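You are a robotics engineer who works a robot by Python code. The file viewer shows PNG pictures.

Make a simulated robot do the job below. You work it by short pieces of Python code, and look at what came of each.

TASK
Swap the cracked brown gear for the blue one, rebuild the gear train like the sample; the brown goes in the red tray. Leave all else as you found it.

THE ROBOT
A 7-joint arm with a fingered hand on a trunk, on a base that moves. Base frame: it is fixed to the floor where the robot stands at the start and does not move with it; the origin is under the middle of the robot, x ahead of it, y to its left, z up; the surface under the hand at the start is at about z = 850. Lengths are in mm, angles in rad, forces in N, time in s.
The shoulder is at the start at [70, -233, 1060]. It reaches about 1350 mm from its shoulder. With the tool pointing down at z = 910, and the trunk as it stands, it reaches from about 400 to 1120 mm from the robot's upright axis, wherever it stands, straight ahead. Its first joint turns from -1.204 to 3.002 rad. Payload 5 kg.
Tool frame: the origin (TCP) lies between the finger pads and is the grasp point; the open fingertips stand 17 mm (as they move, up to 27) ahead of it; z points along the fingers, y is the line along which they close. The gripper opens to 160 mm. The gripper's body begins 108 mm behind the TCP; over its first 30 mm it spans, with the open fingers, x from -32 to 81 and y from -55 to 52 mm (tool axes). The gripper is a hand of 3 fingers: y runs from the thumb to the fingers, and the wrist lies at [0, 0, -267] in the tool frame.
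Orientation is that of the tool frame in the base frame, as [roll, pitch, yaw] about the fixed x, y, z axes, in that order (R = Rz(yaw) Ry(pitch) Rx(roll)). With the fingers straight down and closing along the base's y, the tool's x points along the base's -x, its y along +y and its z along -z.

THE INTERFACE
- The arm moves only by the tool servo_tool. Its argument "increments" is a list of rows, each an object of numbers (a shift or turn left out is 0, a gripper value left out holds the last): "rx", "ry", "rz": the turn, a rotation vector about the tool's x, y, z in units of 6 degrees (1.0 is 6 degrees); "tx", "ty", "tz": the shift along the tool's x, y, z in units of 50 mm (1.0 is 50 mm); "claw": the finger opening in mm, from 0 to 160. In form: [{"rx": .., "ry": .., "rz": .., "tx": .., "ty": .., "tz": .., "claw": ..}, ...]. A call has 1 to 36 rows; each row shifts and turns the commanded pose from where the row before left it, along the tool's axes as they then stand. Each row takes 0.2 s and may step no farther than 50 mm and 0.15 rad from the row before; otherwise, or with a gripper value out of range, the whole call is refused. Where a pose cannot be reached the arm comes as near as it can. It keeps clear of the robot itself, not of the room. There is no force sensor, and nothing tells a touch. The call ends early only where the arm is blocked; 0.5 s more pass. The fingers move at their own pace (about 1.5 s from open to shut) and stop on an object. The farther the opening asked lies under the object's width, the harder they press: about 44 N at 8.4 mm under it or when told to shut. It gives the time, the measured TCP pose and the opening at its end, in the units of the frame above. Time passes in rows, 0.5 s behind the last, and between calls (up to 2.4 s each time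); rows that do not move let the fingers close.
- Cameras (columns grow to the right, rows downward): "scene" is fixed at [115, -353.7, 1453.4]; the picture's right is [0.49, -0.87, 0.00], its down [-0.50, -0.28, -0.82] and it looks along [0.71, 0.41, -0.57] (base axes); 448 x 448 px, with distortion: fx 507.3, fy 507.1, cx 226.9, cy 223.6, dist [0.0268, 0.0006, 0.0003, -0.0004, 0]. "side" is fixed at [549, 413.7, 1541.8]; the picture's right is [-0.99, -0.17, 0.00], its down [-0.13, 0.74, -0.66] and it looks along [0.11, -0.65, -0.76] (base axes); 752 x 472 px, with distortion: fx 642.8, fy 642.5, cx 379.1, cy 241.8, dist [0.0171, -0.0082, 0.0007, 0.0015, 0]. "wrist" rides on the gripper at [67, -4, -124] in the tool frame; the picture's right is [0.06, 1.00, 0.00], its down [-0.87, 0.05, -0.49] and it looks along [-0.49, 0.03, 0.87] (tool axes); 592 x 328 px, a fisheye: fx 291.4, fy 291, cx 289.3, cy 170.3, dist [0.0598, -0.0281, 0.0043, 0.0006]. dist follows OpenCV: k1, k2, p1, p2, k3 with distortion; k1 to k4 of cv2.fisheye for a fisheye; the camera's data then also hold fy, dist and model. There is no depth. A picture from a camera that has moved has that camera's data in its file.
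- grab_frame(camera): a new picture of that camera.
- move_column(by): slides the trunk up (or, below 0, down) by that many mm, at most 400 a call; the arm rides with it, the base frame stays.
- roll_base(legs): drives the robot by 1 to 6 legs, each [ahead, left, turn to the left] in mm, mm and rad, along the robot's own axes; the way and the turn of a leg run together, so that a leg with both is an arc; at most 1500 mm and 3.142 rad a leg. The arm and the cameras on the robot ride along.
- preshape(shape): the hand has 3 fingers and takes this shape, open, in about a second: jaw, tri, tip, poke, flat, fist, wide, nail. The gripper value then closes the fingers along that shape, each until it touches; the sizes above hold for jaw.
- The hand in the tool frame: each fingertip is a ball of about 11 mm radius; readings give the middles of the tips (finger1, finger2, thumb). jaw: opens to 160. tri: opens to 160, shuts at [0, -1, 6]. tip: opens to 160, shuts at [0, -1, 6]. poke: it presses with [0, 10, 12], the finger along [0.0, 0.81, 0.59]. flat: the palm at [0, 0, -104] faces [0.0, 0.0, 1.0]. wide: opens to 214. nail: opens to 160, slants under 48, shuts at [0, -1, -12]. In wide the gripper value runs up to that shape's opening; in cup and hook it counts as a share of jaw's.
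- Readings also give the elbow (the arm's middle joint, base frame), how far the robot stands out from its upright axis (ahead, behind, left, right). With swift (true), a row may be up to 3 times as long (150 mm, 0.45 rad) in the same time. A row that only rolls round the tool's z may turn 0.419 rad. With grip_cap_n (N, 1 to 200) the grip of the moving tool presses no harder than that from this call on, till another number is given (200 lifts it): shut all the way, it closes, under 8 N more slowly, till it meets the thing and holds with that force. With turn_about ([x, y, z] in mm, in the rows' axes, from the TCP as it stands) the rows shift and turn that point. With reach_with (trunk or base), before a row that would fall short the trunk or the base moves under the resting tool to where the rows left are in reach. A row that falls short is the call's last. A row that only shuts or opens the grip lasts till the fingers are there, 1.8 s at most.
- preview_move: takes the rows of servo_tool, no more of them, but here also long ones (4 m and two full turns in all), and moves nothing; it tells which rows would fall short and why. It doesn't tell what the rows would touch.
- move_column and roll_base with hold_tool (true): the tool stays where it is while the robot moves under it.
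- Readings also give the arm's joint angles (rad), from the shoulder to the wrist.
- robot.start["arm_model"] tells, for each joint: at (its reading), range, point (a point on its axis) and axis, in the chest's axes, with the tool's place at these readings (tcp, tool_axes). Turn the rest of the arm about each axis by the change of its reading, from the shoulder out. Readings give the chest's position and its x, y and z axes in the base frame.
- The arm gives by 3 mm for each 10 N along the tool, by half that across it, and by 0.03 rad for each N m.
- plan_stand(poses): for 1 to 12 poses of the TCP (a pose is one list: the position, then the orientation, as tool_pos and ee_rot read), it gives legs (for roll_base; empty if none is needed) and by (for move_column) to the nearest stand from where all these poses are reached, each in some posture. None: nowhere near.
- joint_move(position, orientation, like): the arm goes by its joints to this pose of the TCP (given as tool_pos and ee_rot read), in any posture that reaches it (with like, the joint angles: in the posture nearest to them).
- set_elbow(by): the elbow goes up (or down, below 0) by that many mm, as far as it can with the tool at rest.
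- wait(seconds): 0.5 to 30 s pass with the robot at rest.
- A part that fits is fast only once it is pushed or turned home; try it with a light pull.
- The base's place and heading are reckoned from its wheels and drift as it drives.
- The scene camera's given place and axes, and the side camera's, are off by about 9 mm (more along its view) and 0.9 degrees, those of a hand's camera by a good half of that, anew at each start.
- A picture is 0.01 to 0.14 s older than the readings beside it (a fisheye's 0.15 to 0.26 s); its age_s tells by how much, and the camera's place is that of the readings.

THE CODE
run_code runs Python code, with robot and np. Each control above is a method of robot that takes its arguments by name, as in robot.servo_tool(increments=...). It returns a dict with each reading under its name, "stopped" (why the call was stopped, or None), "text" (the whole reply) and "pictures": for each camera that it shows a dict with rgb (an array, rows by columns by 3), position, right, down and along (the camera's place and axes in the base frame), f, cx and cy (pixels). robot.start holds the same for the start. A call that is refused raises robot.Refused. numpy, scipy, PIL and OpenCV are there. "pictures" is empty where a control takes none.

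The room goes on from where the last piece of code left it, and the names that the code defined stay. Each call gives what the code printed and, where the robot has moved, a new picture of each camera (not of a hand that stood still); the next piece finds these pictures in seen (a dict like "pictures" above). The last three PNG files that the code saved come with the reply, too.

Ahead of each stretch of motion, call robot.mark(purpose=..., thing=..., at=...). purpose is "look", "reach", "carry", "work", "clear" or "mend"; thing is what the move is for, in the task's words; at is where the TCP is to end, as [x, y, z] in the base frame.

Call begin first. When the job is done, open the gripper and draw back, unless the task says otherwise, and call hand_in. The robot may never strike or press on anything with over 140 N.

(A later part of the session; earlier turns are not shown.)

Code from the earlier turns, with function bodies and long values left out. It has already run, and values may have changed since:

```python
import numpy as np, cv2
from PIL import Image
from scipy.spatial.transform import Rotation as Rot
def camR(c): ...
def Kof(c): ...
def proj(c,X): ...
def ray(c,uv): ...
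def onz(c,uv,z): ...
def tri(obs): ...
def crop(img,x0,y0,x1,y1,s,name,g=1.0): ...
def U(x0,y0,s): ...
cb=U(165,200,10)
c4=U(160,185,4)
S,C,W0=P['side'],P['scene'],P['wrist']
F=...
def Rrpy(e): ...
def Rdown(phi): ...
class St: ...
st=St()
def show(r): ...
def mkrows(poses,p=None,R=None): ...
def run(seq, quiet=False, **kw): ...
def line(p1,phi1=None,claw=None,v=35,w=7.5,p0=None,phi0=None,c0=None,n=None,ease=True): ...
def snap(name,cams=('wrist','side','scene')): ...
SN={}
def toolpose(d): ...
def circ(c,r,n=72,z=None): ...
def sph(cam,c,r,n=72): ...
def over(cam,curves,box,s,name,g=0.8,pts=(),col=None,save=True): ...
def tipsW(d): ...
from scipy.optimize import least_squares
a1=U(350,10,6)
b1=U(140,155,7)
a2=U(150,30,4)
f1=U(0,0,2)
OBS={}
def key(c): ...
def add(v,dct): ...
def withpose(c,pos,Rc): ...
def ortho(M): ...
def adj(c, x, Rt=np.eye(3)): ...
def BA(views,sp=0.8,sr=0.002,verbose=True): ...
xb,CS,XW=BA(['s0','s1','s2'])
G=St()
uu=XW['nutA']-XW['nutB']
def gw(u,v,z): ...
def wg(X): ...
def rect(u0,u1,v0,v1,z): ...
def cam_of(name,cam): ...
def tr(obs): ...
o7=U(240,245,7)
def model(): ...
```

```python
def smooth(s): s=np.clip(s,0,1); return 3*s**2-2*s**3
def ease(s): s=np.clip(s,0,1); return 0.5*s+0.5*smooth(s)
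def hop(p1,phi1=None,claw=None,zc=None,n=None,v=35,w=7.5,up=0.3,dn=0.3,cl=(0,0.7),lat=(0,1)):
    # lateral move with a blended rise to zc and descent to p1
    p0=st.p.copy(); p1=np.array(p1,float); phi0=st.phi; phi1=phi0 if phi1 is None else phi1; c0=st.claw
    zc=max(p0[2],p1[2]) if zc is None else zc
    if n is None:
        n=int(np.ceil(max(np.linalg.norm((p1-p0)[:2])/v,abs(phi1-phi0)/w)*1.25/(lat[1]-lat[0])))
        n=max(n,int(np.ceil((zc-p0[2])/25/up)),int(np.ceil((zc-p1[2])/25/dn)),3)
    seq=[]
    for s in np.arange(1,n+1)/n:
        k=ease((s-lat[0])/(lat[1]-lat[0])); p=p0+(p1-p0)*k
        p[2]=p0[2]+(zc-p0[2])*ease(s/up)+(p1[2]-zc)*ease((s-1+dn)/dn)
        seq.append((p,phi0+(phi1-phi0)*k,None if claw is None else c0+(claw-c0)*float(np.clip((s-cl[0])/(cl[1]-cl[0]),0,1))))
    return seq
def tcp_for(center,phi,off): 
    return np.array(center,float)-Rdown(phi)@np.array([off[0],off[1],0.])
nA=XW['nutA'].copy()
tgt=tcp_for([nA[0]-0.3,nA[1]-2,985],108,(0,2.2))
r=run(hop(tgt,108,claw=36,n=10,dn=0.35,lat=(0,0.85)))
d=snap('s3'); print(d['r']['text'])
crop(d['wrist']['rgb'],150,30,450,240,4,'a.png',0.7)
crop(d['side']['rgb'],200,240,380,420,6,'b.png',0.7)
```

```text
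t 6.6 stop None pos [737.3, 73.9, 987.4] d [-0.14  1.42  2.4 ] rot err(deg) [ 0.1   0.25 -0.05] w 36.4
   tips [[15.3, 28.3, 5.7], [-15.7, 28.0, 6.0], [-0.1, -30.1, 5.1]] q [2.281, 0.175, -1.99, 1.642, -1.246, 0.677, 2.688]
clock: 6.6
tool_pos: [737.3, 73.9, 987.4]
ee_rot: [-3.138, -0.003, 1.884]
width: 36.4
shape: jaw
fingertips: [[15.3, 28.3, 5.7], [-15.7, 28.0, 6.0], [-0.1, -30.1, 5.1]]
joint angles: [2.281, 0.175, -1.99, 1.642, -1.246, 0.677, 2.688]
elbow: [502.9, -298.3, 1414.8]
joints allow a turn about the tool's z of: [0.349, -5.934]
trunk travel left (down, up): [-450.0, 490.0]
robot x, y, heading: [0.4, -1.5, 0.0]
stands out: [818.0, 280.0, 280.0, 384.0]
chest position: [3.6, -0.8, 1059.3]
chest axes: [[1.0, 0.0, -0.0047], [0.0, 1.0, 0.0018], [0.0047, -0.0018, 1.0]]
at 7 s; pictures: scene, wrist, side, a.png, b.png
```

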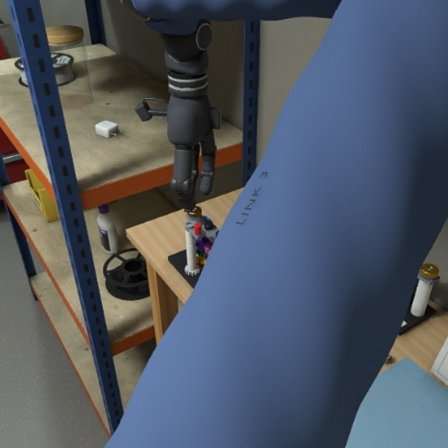

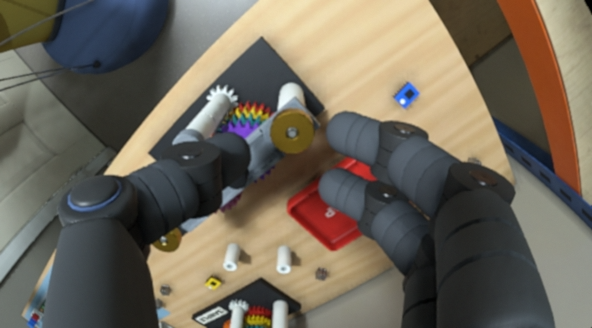

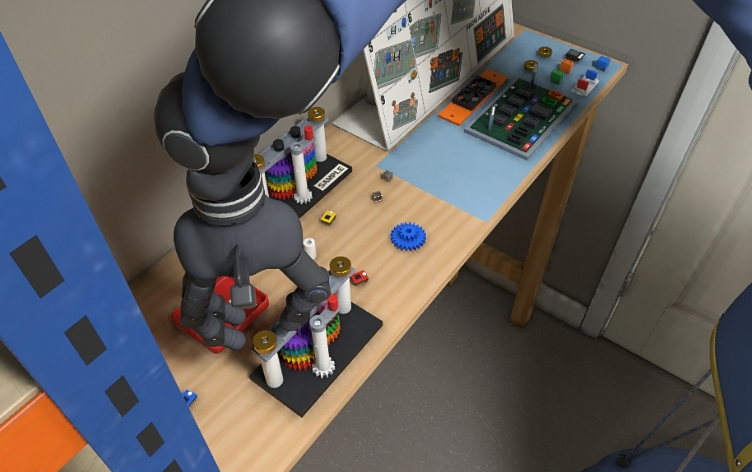

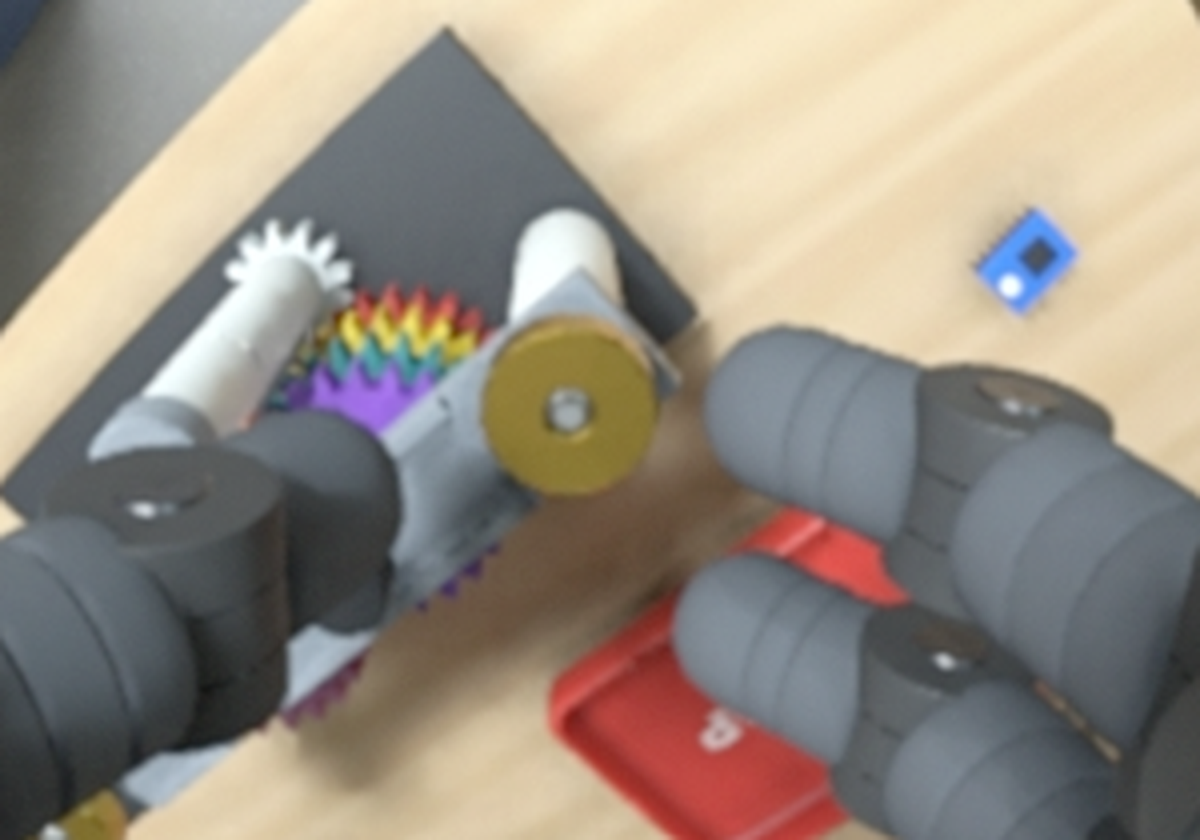

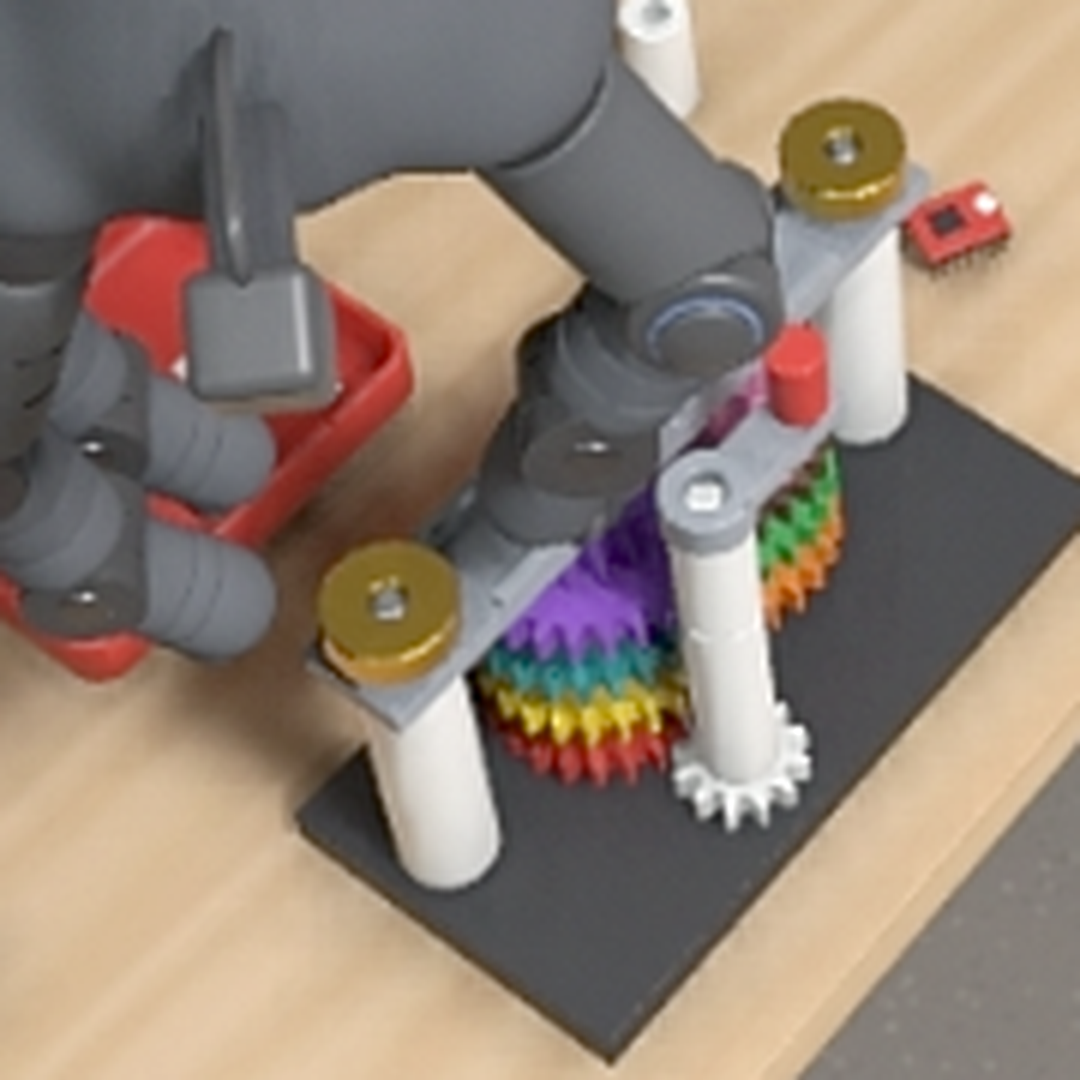

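```python
s6=U(200,240,6)
add('s3',dict(nutA=a2(569,411),FL=a2(447,28),FR=a2(0,490),sl2=(230.5,265),sl1=(284,269)))
crop(SN['s3']['wrist']['rgb'],140,215,340,328,6,'a.png',0.8)
xb,CS,XW=BA(['s0','s1','s2','s3'])
d=SN['s3']; p,R=toolpose(d)
for n,o in dict(f1=[('s3',a2(1015,403)),('side',s6(87,600))],f2=[('s3',a2(945,658)),('side',s6(97,445))],th=[('s3',a2(150,497)),('side',s6(590,450))],th2=[('s3',(95,195)),('side',s6(705,335))],
   f1tip=[('s3',a2(780,400)),('side',s6(222,605))],f2tip=[('s3',a2(745,625)),('side',s6(225,457))]).items():
    X,r=tri([(CS[v],uv) for v,uv in o]); print(n,R.T@(X-p),r)
c=cam_of('s3','wrist'); over(c,[sph(c,t,11) for t in tipsW(d)],(180,90,420,230),5,'b.png',0.6)
c=cam_of('s3','side'); over(c,[sph(c,t,11) for t in tipsW(d)],(170,250,340,380),7,'c.png',0.6)
```

```text
cost 41.85277475510963
side [ 0.23 10.74 13.35] [ 0.36 -0.34 -0.07]
scene [ 1.46  6.19 -2.56] [ 0.08  0.43 -0.12]
mount [-3.31  0.02  1.  ] [-0.1  -0.22 -0.3 ]
s0 [-0.4   0.38  0.42] [ 0.05 -0.    0.07]
s1 [ 1.66 -1.25 -1.6 ] [ 0.04  0.01 -0.04]
s2 [-0.48  0.25  0.12] [-0.13  0.01 -0.  ]
s3 [ 0.02 -0.04  0.17] [-0.01 -0.02  0.  ]
nutA [739.78  75.82 954.31] maxres 0.5
nutB [680.46 -41.5  954.24] maxres 0.4
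h1 [718.49  33.14 952.68] maxres 0.5
h2 [702.18   0.64 952.53] maxres 0.4
red [673.51  25.81 979.35] maxres 0.6
crank [686.09  49.85 964.67] maxres 0.5
FL [699.38 111.59 861.74] maxres 0.7
FR [627.5  -30.44 860.29] maxres 0.9
snutA [ 835.85 -203.2   955.33] maxres 0.4
snutB [ 775.99 -320.44  955.38] maxres 0.6
sh2 [ 797.65 -278.43  952.64] maxres 0.4
sred [ 769.48 -252.98  979.72] maxres 0.4
scrank [ 781.55 -228.88  965.15] maxres 0.7
sFL [ 794.23 -167.01  860.06] maxres 1.0
sFR [ 723.12 -307.77  860.37] maxres 1.2
sl1 [ 804.09 -106.7   885.5 ] maxres 0.4
sl2 [ 745.95 -126.54  884.81] maxres 0.4
blue [ 615.39 -183.75  868.44] maxres 0.4
f1 [ 25.62  46.5  -16.51] [array([0.3, 0.3]), array([0.1, 0.1])]
f2 [ -4.62  45.29 -18.04] [array([0.1, 0.3]), array([0. , 0.1])]
th [ 13.47 -38.86 -24.36] [array([ 0.1, -0.2]), array([ 0. , -0.1])]
th2 [ 14.81 -60.78 -56.02] [array([ 0.2, -3. ]), array([-0.1, -1. ])]
f1tip [14.93 27.78  6.46] [array([1.2, 0.4]), array([0.6, 0.1])]
f2tip [-20.49  28.83  12.17] [array([0. , 0.1]), array([0., 0.])]
at 7 s; pictures: a.png, b.png, c.png
```

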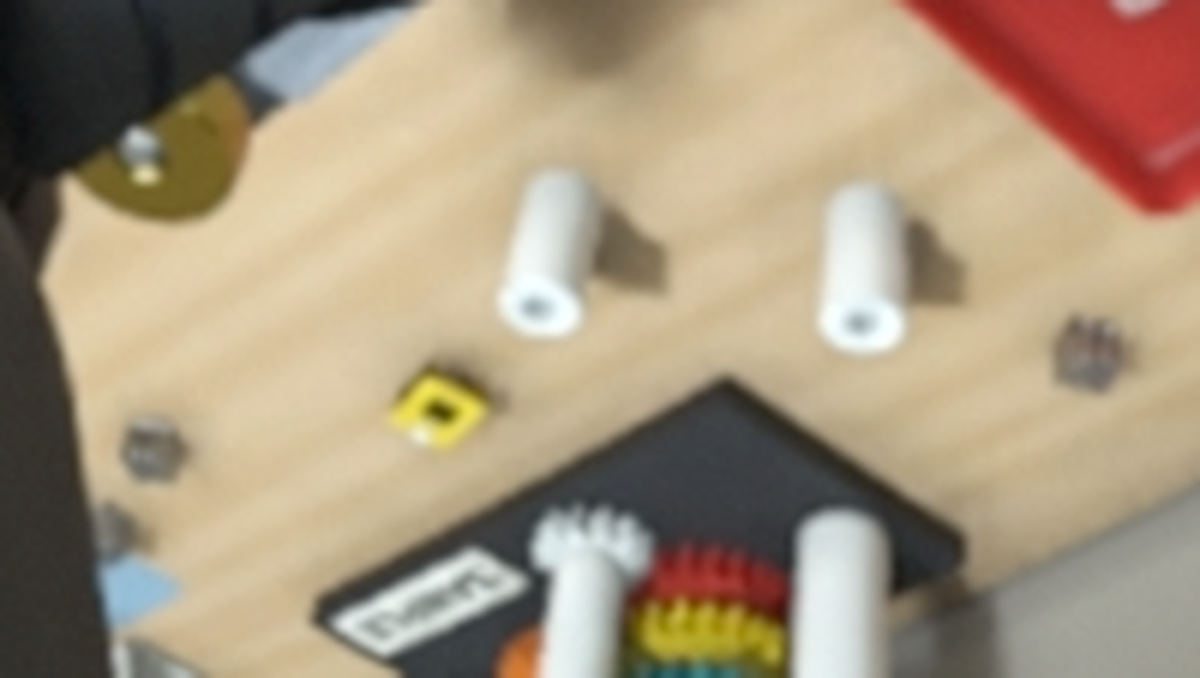

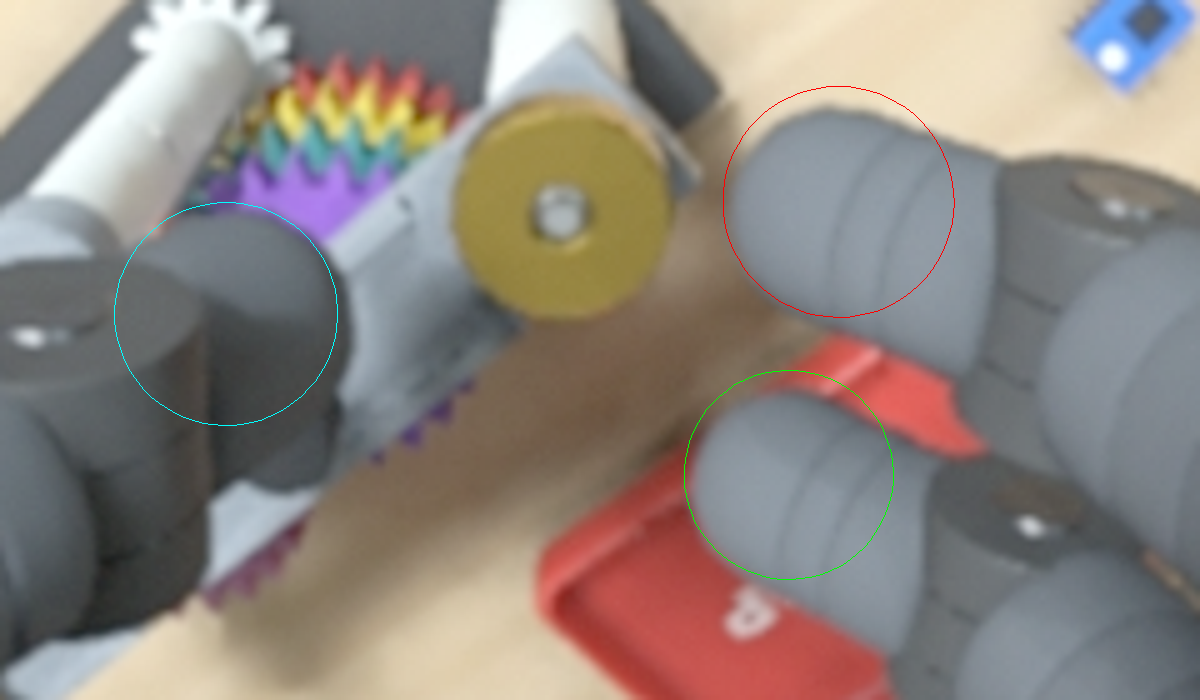

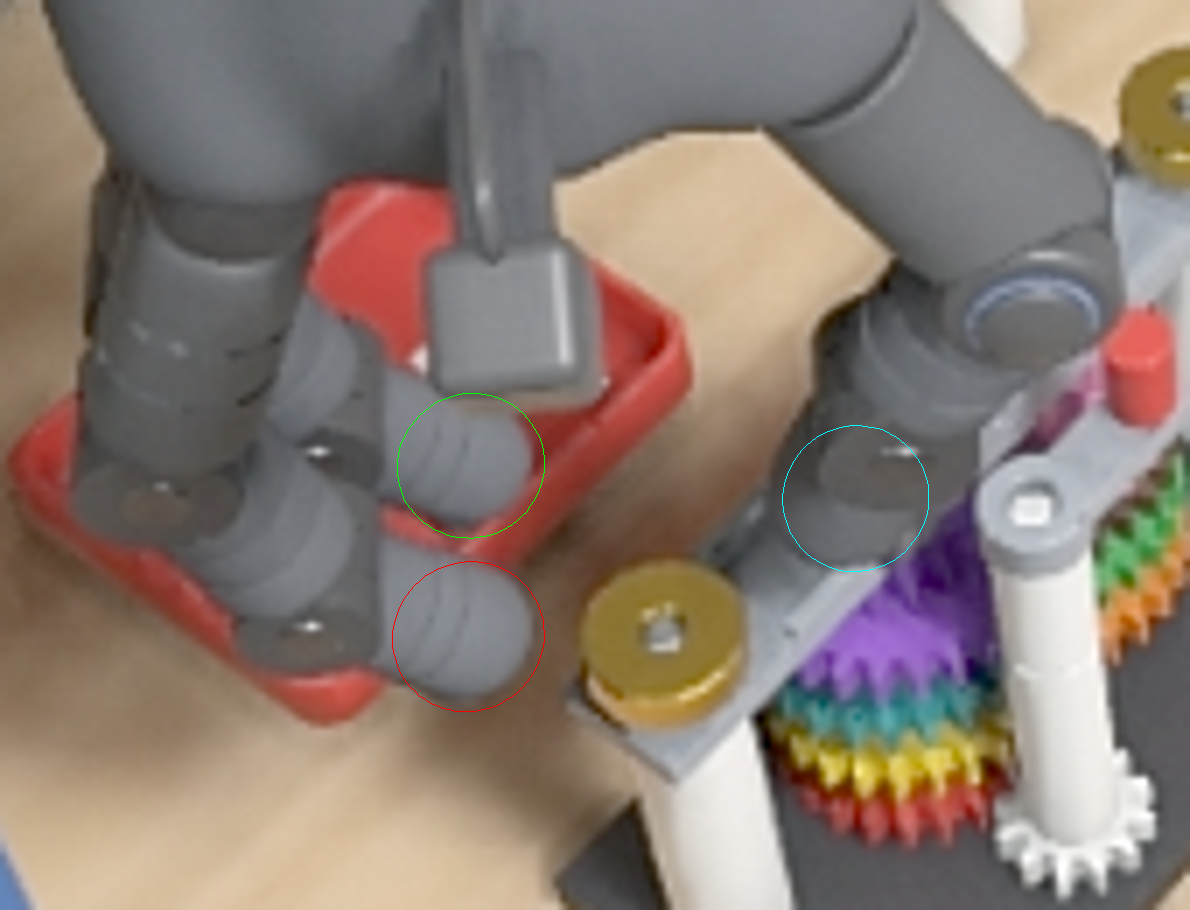

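```python
from scipy.ndimage import map_coordinates, gaussian_filter
def samp(img,q):
    return np.stack([map_coordinates(img[...,k],[q[...,1],q[...,0]],order=3 if False else 1,mode='nearest') for k in range(img.shape[2])],-1)
def edgepts(img,pts,nrm,rng=4,feat=None,sign=0):
    # subpixel strongest edge along normals
    I=img.astype(float); 
    if feat is not None: I=feat(I)[...,None]
    I=cv2.resize(I,None,fx=3,fy=3,interpolation=cv2.INTER_CUBIC); I=I[...,None] if I.ndim==2 else I
    t=np.arange(-rng,rng+.01,0.1); q=pts[:,None,:]+t[None,:,None]*nrm[:,None,:]
    v=samp(I,(q+.5)*3-.5); g=gaussian_filter(v,(0,5,0),order=(0,1,0),mode='nearest')*10
    m=np.linalg.norm(g,axis=2) if sign==0 else np.maximum(sign*g[...,0],0)
    i=m.argmax(1); return pts+t[i][:,None]*nrm,m.max(1),t[i]
# hand-fixed camera (identity tool)
CT=np.array([65.2,-3.3,-123.0])+xb[12:15]
Rs=np.mean([camR(CS[v])@toolpose(SN[v])[1] for v in ['s0','s1','s2','s3']],0); RT=ortho(Rs)
def handcam(ct=None,rt=None,rgb=None):
    c=withpose(W0,CT if ct is None else ct,RT if rt is None else rt)
    if rgb is not None: c['rgb']=rgb
    return c
TE=[]
rng_={'s3':[(120,275),(130,270),(-85,20)],'s2':[(130,270),(150,260),(-80,30)],'s1':[(150,230),(170,250),(-80,20)],'s0':[(170,250),(170,250),(-80,20)]}
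for v in rng_:
    d=SN[v]; c=handcam(rgb=d['wrist']['rgb']); wd=d['r']['width']
    tips=[np.array([15,wd/2+10.3,6.]),np.array([-15,wd/2+10.3,6.]),np.array([0,-wd/2-11.7,5.])]
    for j,t in enumerate(tips):
        q=proj(c,sph(c,t,9.5 if j<2 else 11.5,n=120)); q0=proj(c,t)[0]; n=(q-q0); a=np.degrees(np.arctan2(n[:,1],n[:,0])); n/=np.linalg.norm(n,axis=1,keepdims=True)
        lo,hi=rng_[v][j]; m=((a-lo)%360)<(hi-lo)
        e,s,tt=edgepts(c['rgb'],q[m],n[m],rng=4.5)
        TE.append((v,j,t,e[s>12]))
def res(x):
    c=handcam(CT+x[:3]); r=[]
    for v,j,t,e in TE:
        D=ray(c,e); w=t-c['position']; dist=np.linalg.norm(np.cross(D,w),axis=1)
        r.append((dist-(x[3] if j<2 else x[4]))*(1 if v=='s3' else .5))
    return np.concatenate(r)
s=least_squares(res,[0,0,0,9.5,11.5],loss='soft_l1',f_scale=0.3); print(CT,s.x,np.median(np.abs(s.fun)))
CTf=CT+s.x[:3]
d=SN['s3']; c=handcam(CTf,rgb=d['wrist']['rgb'])
over(c,[sph(c,t,s.x[3] if j<2 else s.x[4]) for v,j,t,e in TE if v=='s3'],(180,90,420,230),5,'b.png',0.6)
for v in ['s0','s1','s2','s3']:
    p,R=toolpose(SN[v]); Rt=camR(CS[v]).T@RT
    print(v,'vision tcp',CS[v]['position']-Rt@CTf,'reading',p,'cmd',SN[v]['cmd'][0], 'BAmount',CS[v]['position']-Rt@CT)
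```

```text
[  61.89   -3.28 -122.  ] [ 0.49  1.65  4.91  9.56 14.14] 0.19420651186198334
s0 vision tcp [ 624.31 -306.51 1066.2 ] reading [ 623.3 -306.  1061.1] cmd [ 623.3 -306.  1061.1] BAmount [ 623.81 -304.85 1061.29]
s1 vision tcp [ 665.3  -140.33 1046.69] reading [ 664.7 -138.5 1043.5] cmd [ 665. -140. 1040.] BAmount [ 665.39 -138.61 1041.78]
s2 vision tcp [ 701.49    8.16 1018.9 ] reading [ 702.7   10.9 1013.5] cmd [ 703.    8. 1012.] BAmount [ 701.77    9.84 1013.97]
s3 vision tcp [735.62  75.31 992.55] reading [737.3  73.9 987.4] cmd [737.44  72.48 985.  ] BAmount [737.02  76.29 987.63]
at 7 s; pictures: b.png
```

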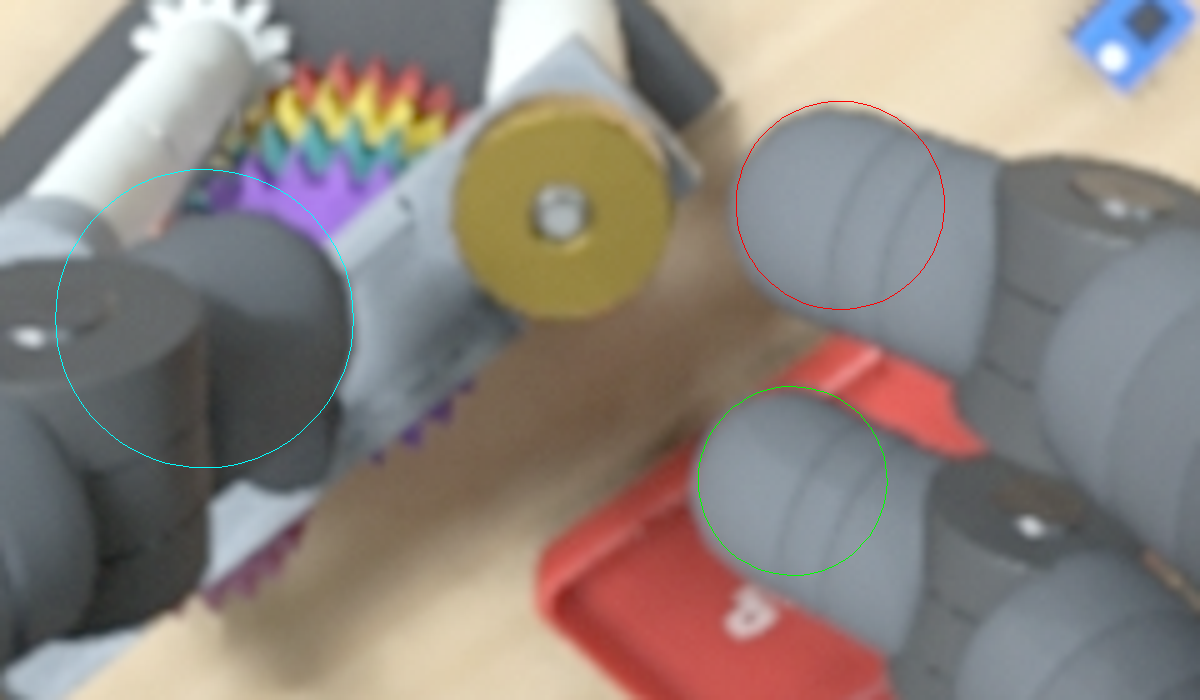

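```python
G.o=(XW['nutA']+XW['nutB'])/2; G.o[2]=0
uu=XW['nutA']-XW['nutB']; uu[2]=0; G.u=uu/np.linalg.norm(uu); G.v=np.array([-G.u[1],G.u[0],0]); G.ang=np.degrees(np.arctan2(G.u[1],G.u[0]))
tgt=st.p+st.R@np.array([-1.0,0.3,25.6])
r=run(line(tgt,claw=32,n=4)+[(tgt,st.phi,0)],grip_cap_n=30)
d=snap('s4'); print(d['r']['text'])
c=handcam(rgb=d['wrist']['rgb'])
over(c,[circ([0,2.2,7.7],13)]+[sph(c,t,11) for t in np.array(d['r']['fingertips'])],(200,100,400,230),6,'a.png',0.7,pts=[[0,2.2,7.7]])
crop(d['side']['rgb'],200,270,350,400,7,'b.png',0.7)
```

```text
t 9.0 stop None pos [736.5, 72.9, 961.6] d [-1.53  1.28  2.2 ] rot err(deg) [ 0.1   0.25 -0.05] w 10.8
   tips [[14.8, 15.4, 5.5], [-15.2, 14.2, 6.3], [-0.6, -19.1, 4.7]] q [2.257, 0.178, -2.0, 1.663, -1.218, 0.644, 2.71]
clock: 9.0
tool_pos: [736.5, 72.9, 961.6]
ee_rot: [-3.138, -0.003, 1.884]
width: 10.8
shape: jaw
fingertips: [[14.8, 15.4, 5.5], [-15.2, 14.2, 6.3], [-0.6, -19.1, 4.7]]
joint angles: [2.257, 0.178, -2.0, 1.663, -1.218, 0.644, 2.71]
elbow: [511.5, -296.7, 1403.4]
joints allow a turn about the tool's z of: [0.349, -5.934]
trunk travel left (down, up): [-450.0, 490.0]
robot x, y, heading: [0.4, -1.5, 0.0]
stands out: [809.0, 280.0, 280.0, 385.0]
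chest position: [3.3, -0.9, 1059.4]
chest axes: [[1.0, 0.0, -0.0044], [0.0, 1.0, 0.0019], [0.0044, -0.0019, 1.0]]
at 9 s; pictures: scene, wrist, side, a.png, b.png
```

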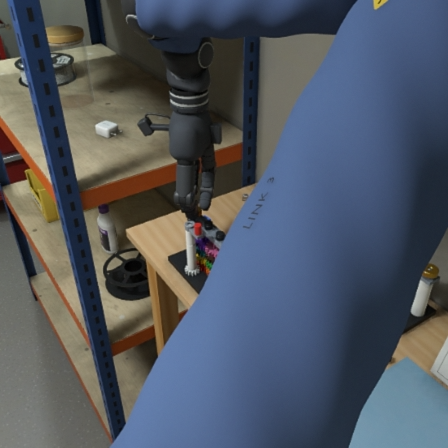

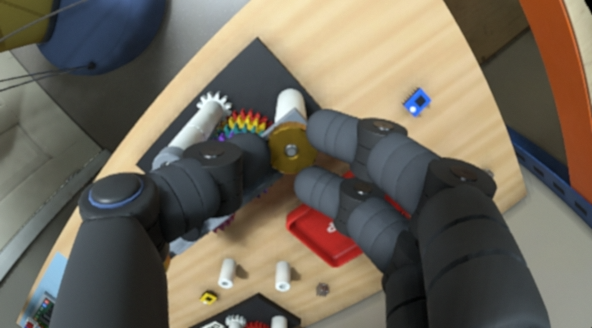

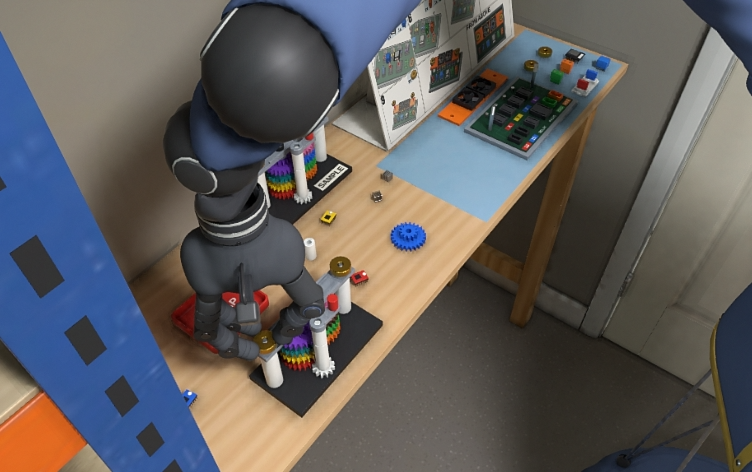

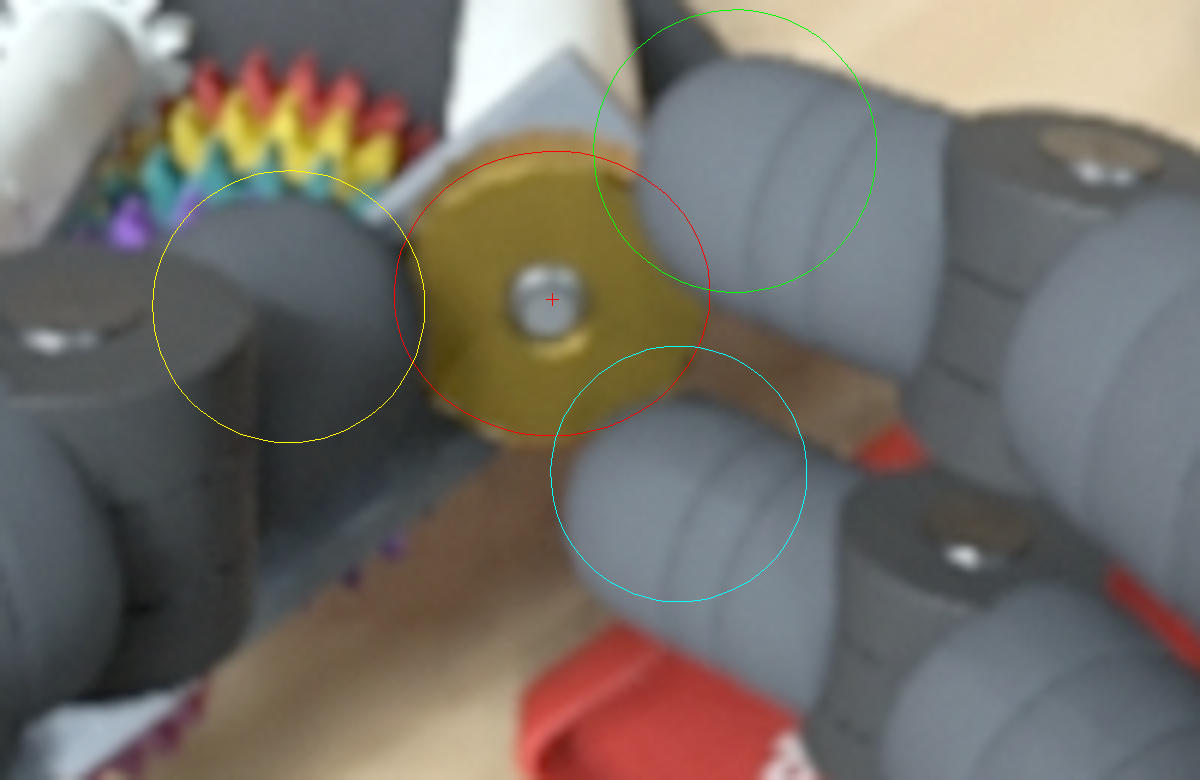

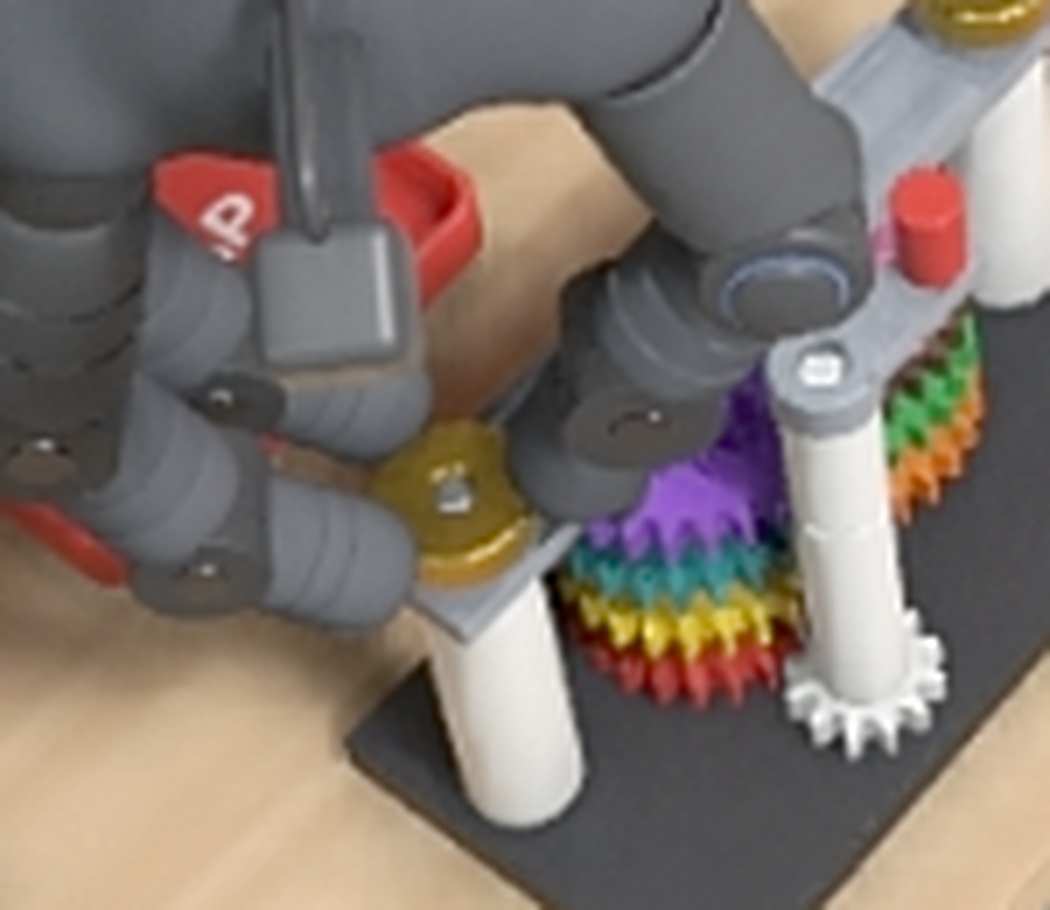

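```python
w6=U(200,100,6); s7=U(200,270,7)
crop(SN['s4']['wrist']['rgb'],120,20,340,328,3,'a.png',0.8)
add('s3',dict(nutB=U(140,215,6)(140,155),sFL=U(140,215,6)(726,380)))
OBS['sl2']=[o for o in OBS['sl2'] if o[0]!='s3']; OBS['sl1']=[o for o in OBS['sl1'] if o[0]!='s3']
add('s3',dict(sl2=U(140,215,6)(537,306),sl1=U(140,215,6)(860,323)))
add('s4',dict(nutA=w6(549,302),FL=(258.5,37.5),sl2=(225.5,281),sl1=(282.5,285)))
xb,CS,XW=BA(['s0','s1','s2','s3','s4'],verbose=False); print(xb[12:18],XW['nutA'])
for n,o in dict(f1=[('s4',w6(745,170)),('side',s7(350,568))],f1k=[('s4',w6(1100,160)),('side',s7(203,575))],f2k=[('s4',w6(975,535)),('side',s7(225,403))],thk=[('s4',w6(65,305)),('side',s7(635,428))]).items():
    X,r=tri([(CS[v],uv) for v,uv in o]); print(n,SN['s4']['cmd'][1].T@(X-XW['nutA']),r)
c=cam_of('s4','side'); over(c,[sph(c,t,11) for t in tipsW(SN['s4'])]+[circ(XW['nutA'],13)],(220,310,310,380),12,'c.png',0.6)
```

```text
[-1.37 -0.21  1.36 -0.   -0.   -0.01] [738.38  76.89 952.84]
f1 [15.15 14.6  -6.14] [array([1.4, 0.2]), array([ 0.6, -0. ])]
f1k [ 26.11  33.8  -27.34] [array([-0.5, -0.5]), array([-0.2, -0.1])]
f2k [ -1.42  29.92 -30.43] [array([-0. , -0.1]), array([-0., -0.])]
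thk [ 14.71 -31.52 -34.57] [array([ 0.4, -0.9]), array([ 0.1, -0.4])]
at 9 s; pictures: a.png, c.png
```

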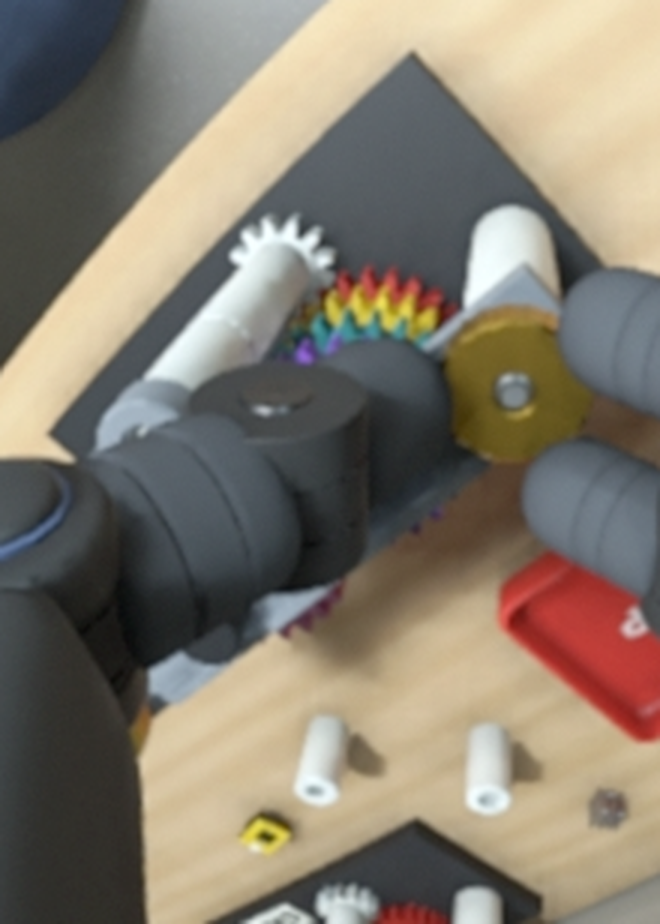

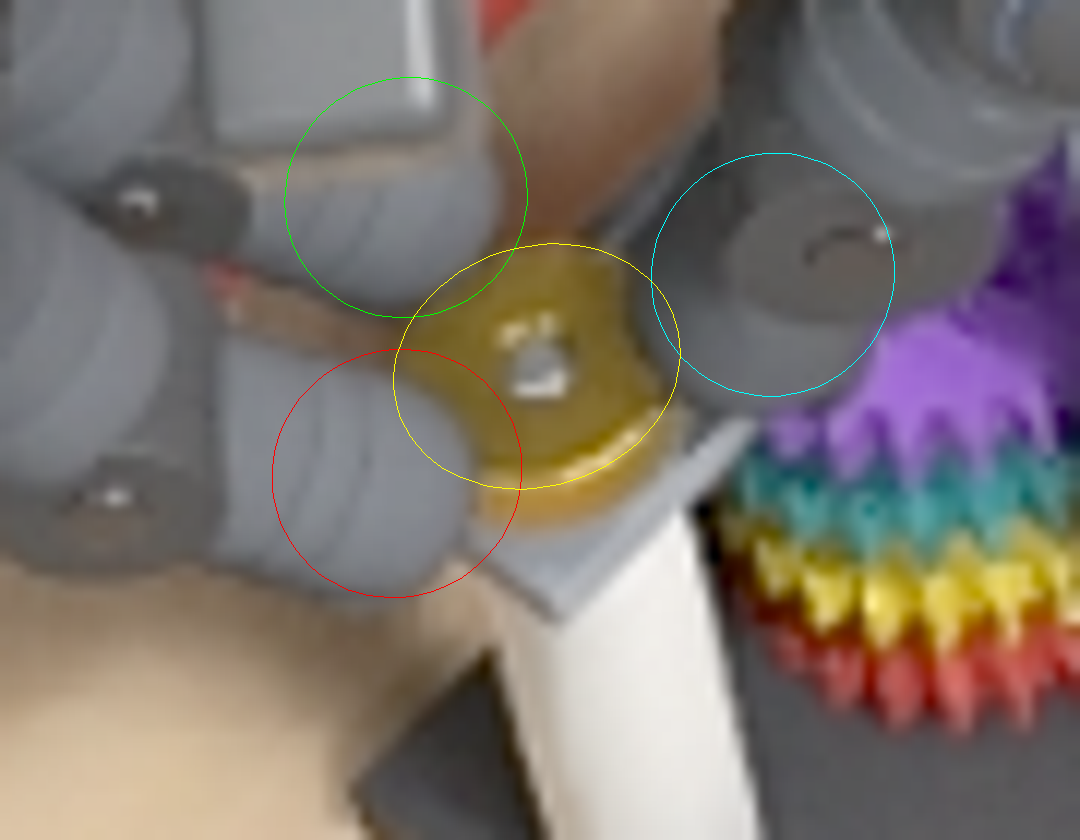

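```python
c=cam_of('s4','scene'); i1=over(c,[sph(c,t,11) for t in tipsW(SN['s4'])]+[circ(XW['nutA'],13)],(170,170,225,235),10,'c.png',0.5,save=False)
c=cam_of('s3','scene'); i2=over(c,[sph(c,t,11) for t in tipsW(SN['s3'])]+[circ(XW['nutA'],13)],(170,170,225,235),10,'c.png',0.5,save=False)
def hcat(ims,name):
    h=max(i.height for i in ims); o=Image.new('RGB',(sum(i.width for i in ims),h)); x=0
    for i in ims: o.paste(i,(x,0)); x+=i.width
    o.save(name)
hcat([i1,i2],'a.png')
c=cam_of('s2','scene'); i1=over(c,[sph(c,t,11) for t in tipsW(SN['s2'])],(165,160,260,240),10,'b.png',0.5)
c=cam_of('s1','scene'); i1=over(c,[sph(c,t,11) for t in tipsW(SN['s1'])],(225,170,365,280),8,'c.png',0.5)
```

```text
at 9 s; pictures: a.png, b.png, c.png
```

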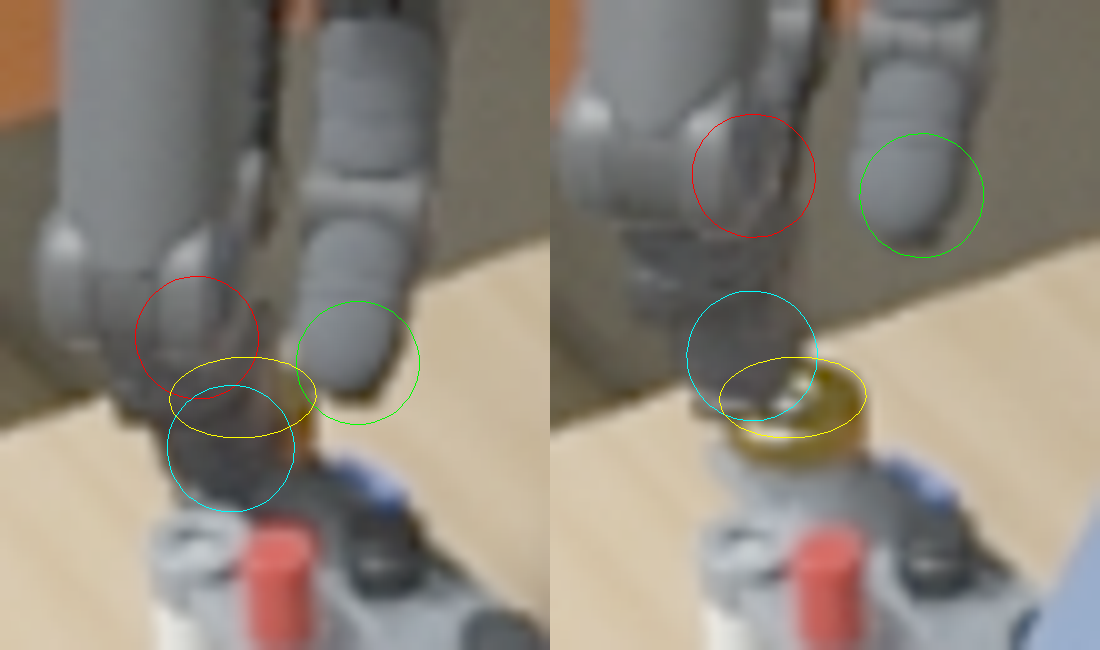

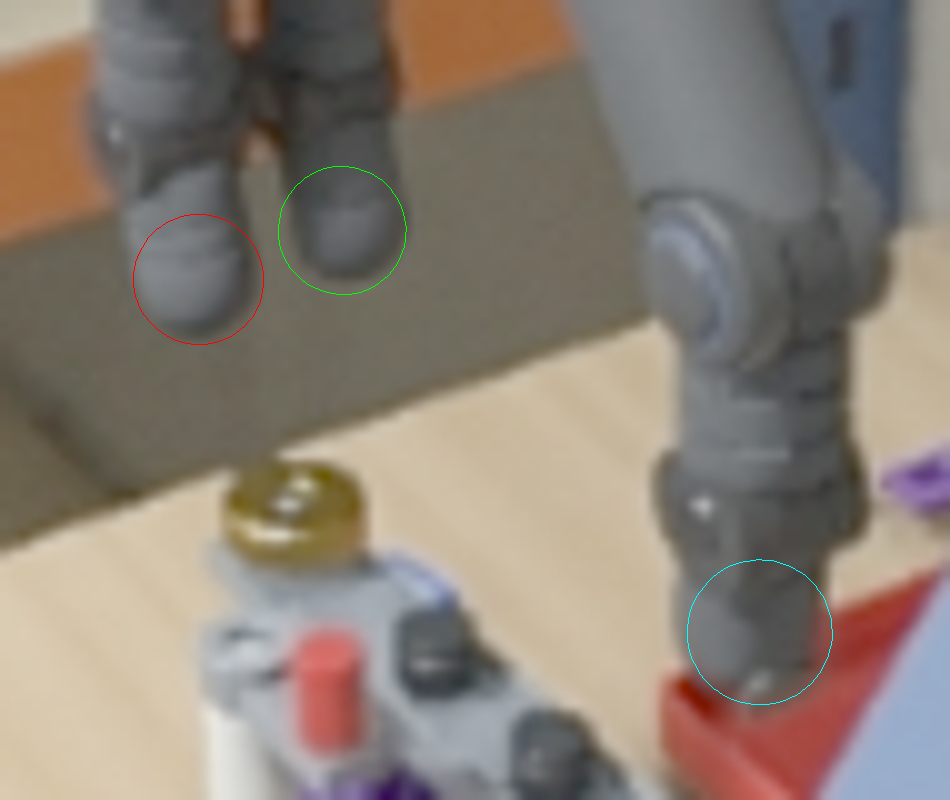

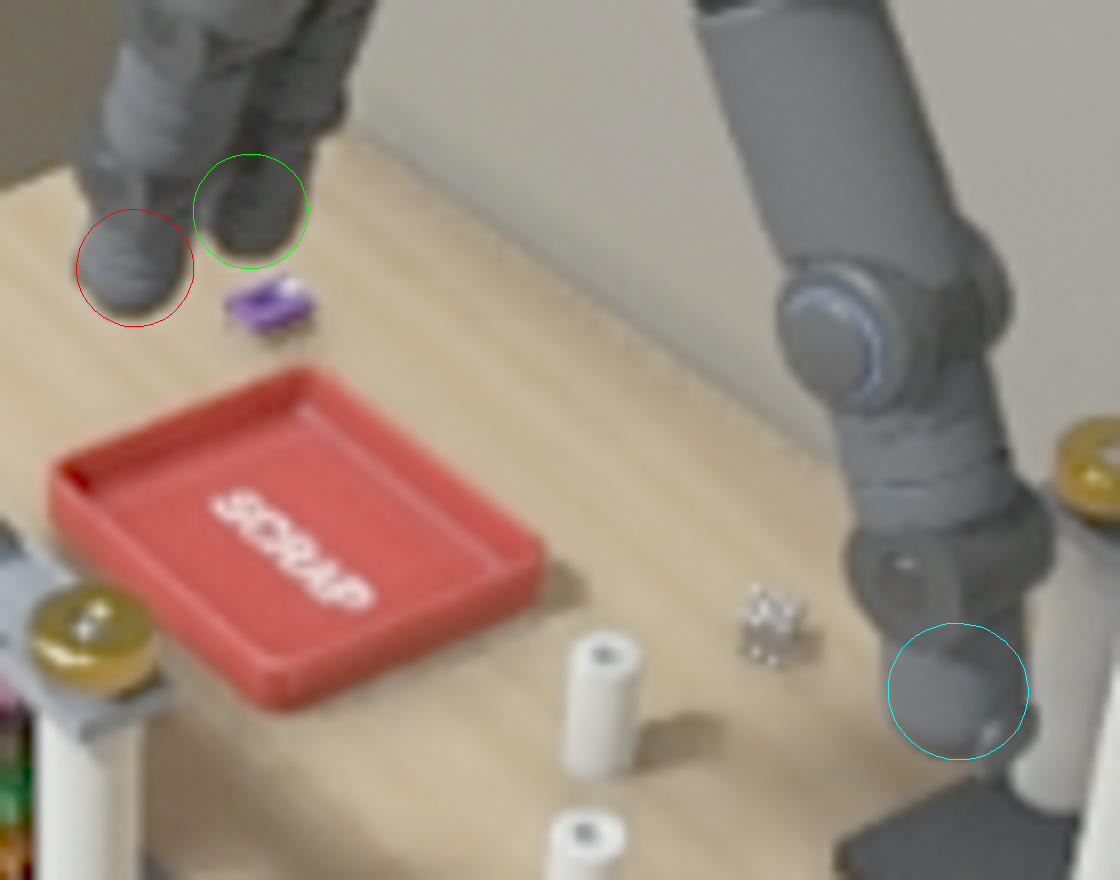

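```python
tgt=st.p+st.R@np.array([0,0,3.5])
r=run([(st.p.copy(),st.phi,22),(tgt,st.phi,22),(tgt,st.phi,22),(tgt,st.phi,0)],grip_cap_n=30)
d=snap('s5')
c=handcam(rgb=d['wrist']['rgb'])
over(c,[circ([0,2.2,7.7],13)]+[sph(c,t,11) for t in np.array(d['r']['fingertips'])],(200,100,400,230),6,'a.png',0.7,pts=[[0,2.2,7.7]])
crop(d['side']['rgb'],200,270,350,400,7,'b.png',0.7)
```

```text
t 11.2 stop None pos [737.4, 73.7, 960.0] d [-0.63  2.08  4.1 ] rot err(deg) [ 0.06  0.36 -0.05] w 9.6
   tips [[15.0, 14.2, 6.2], [-14.7, 10.9, 6.8], [-0.6, -19.1, 4.7]] q [2.253, 0.176, -2.002, 1.662, -1.218, 0.642, 2.71]
at 11 s; pictures: scene, wrist, side, a.png, b.png
```

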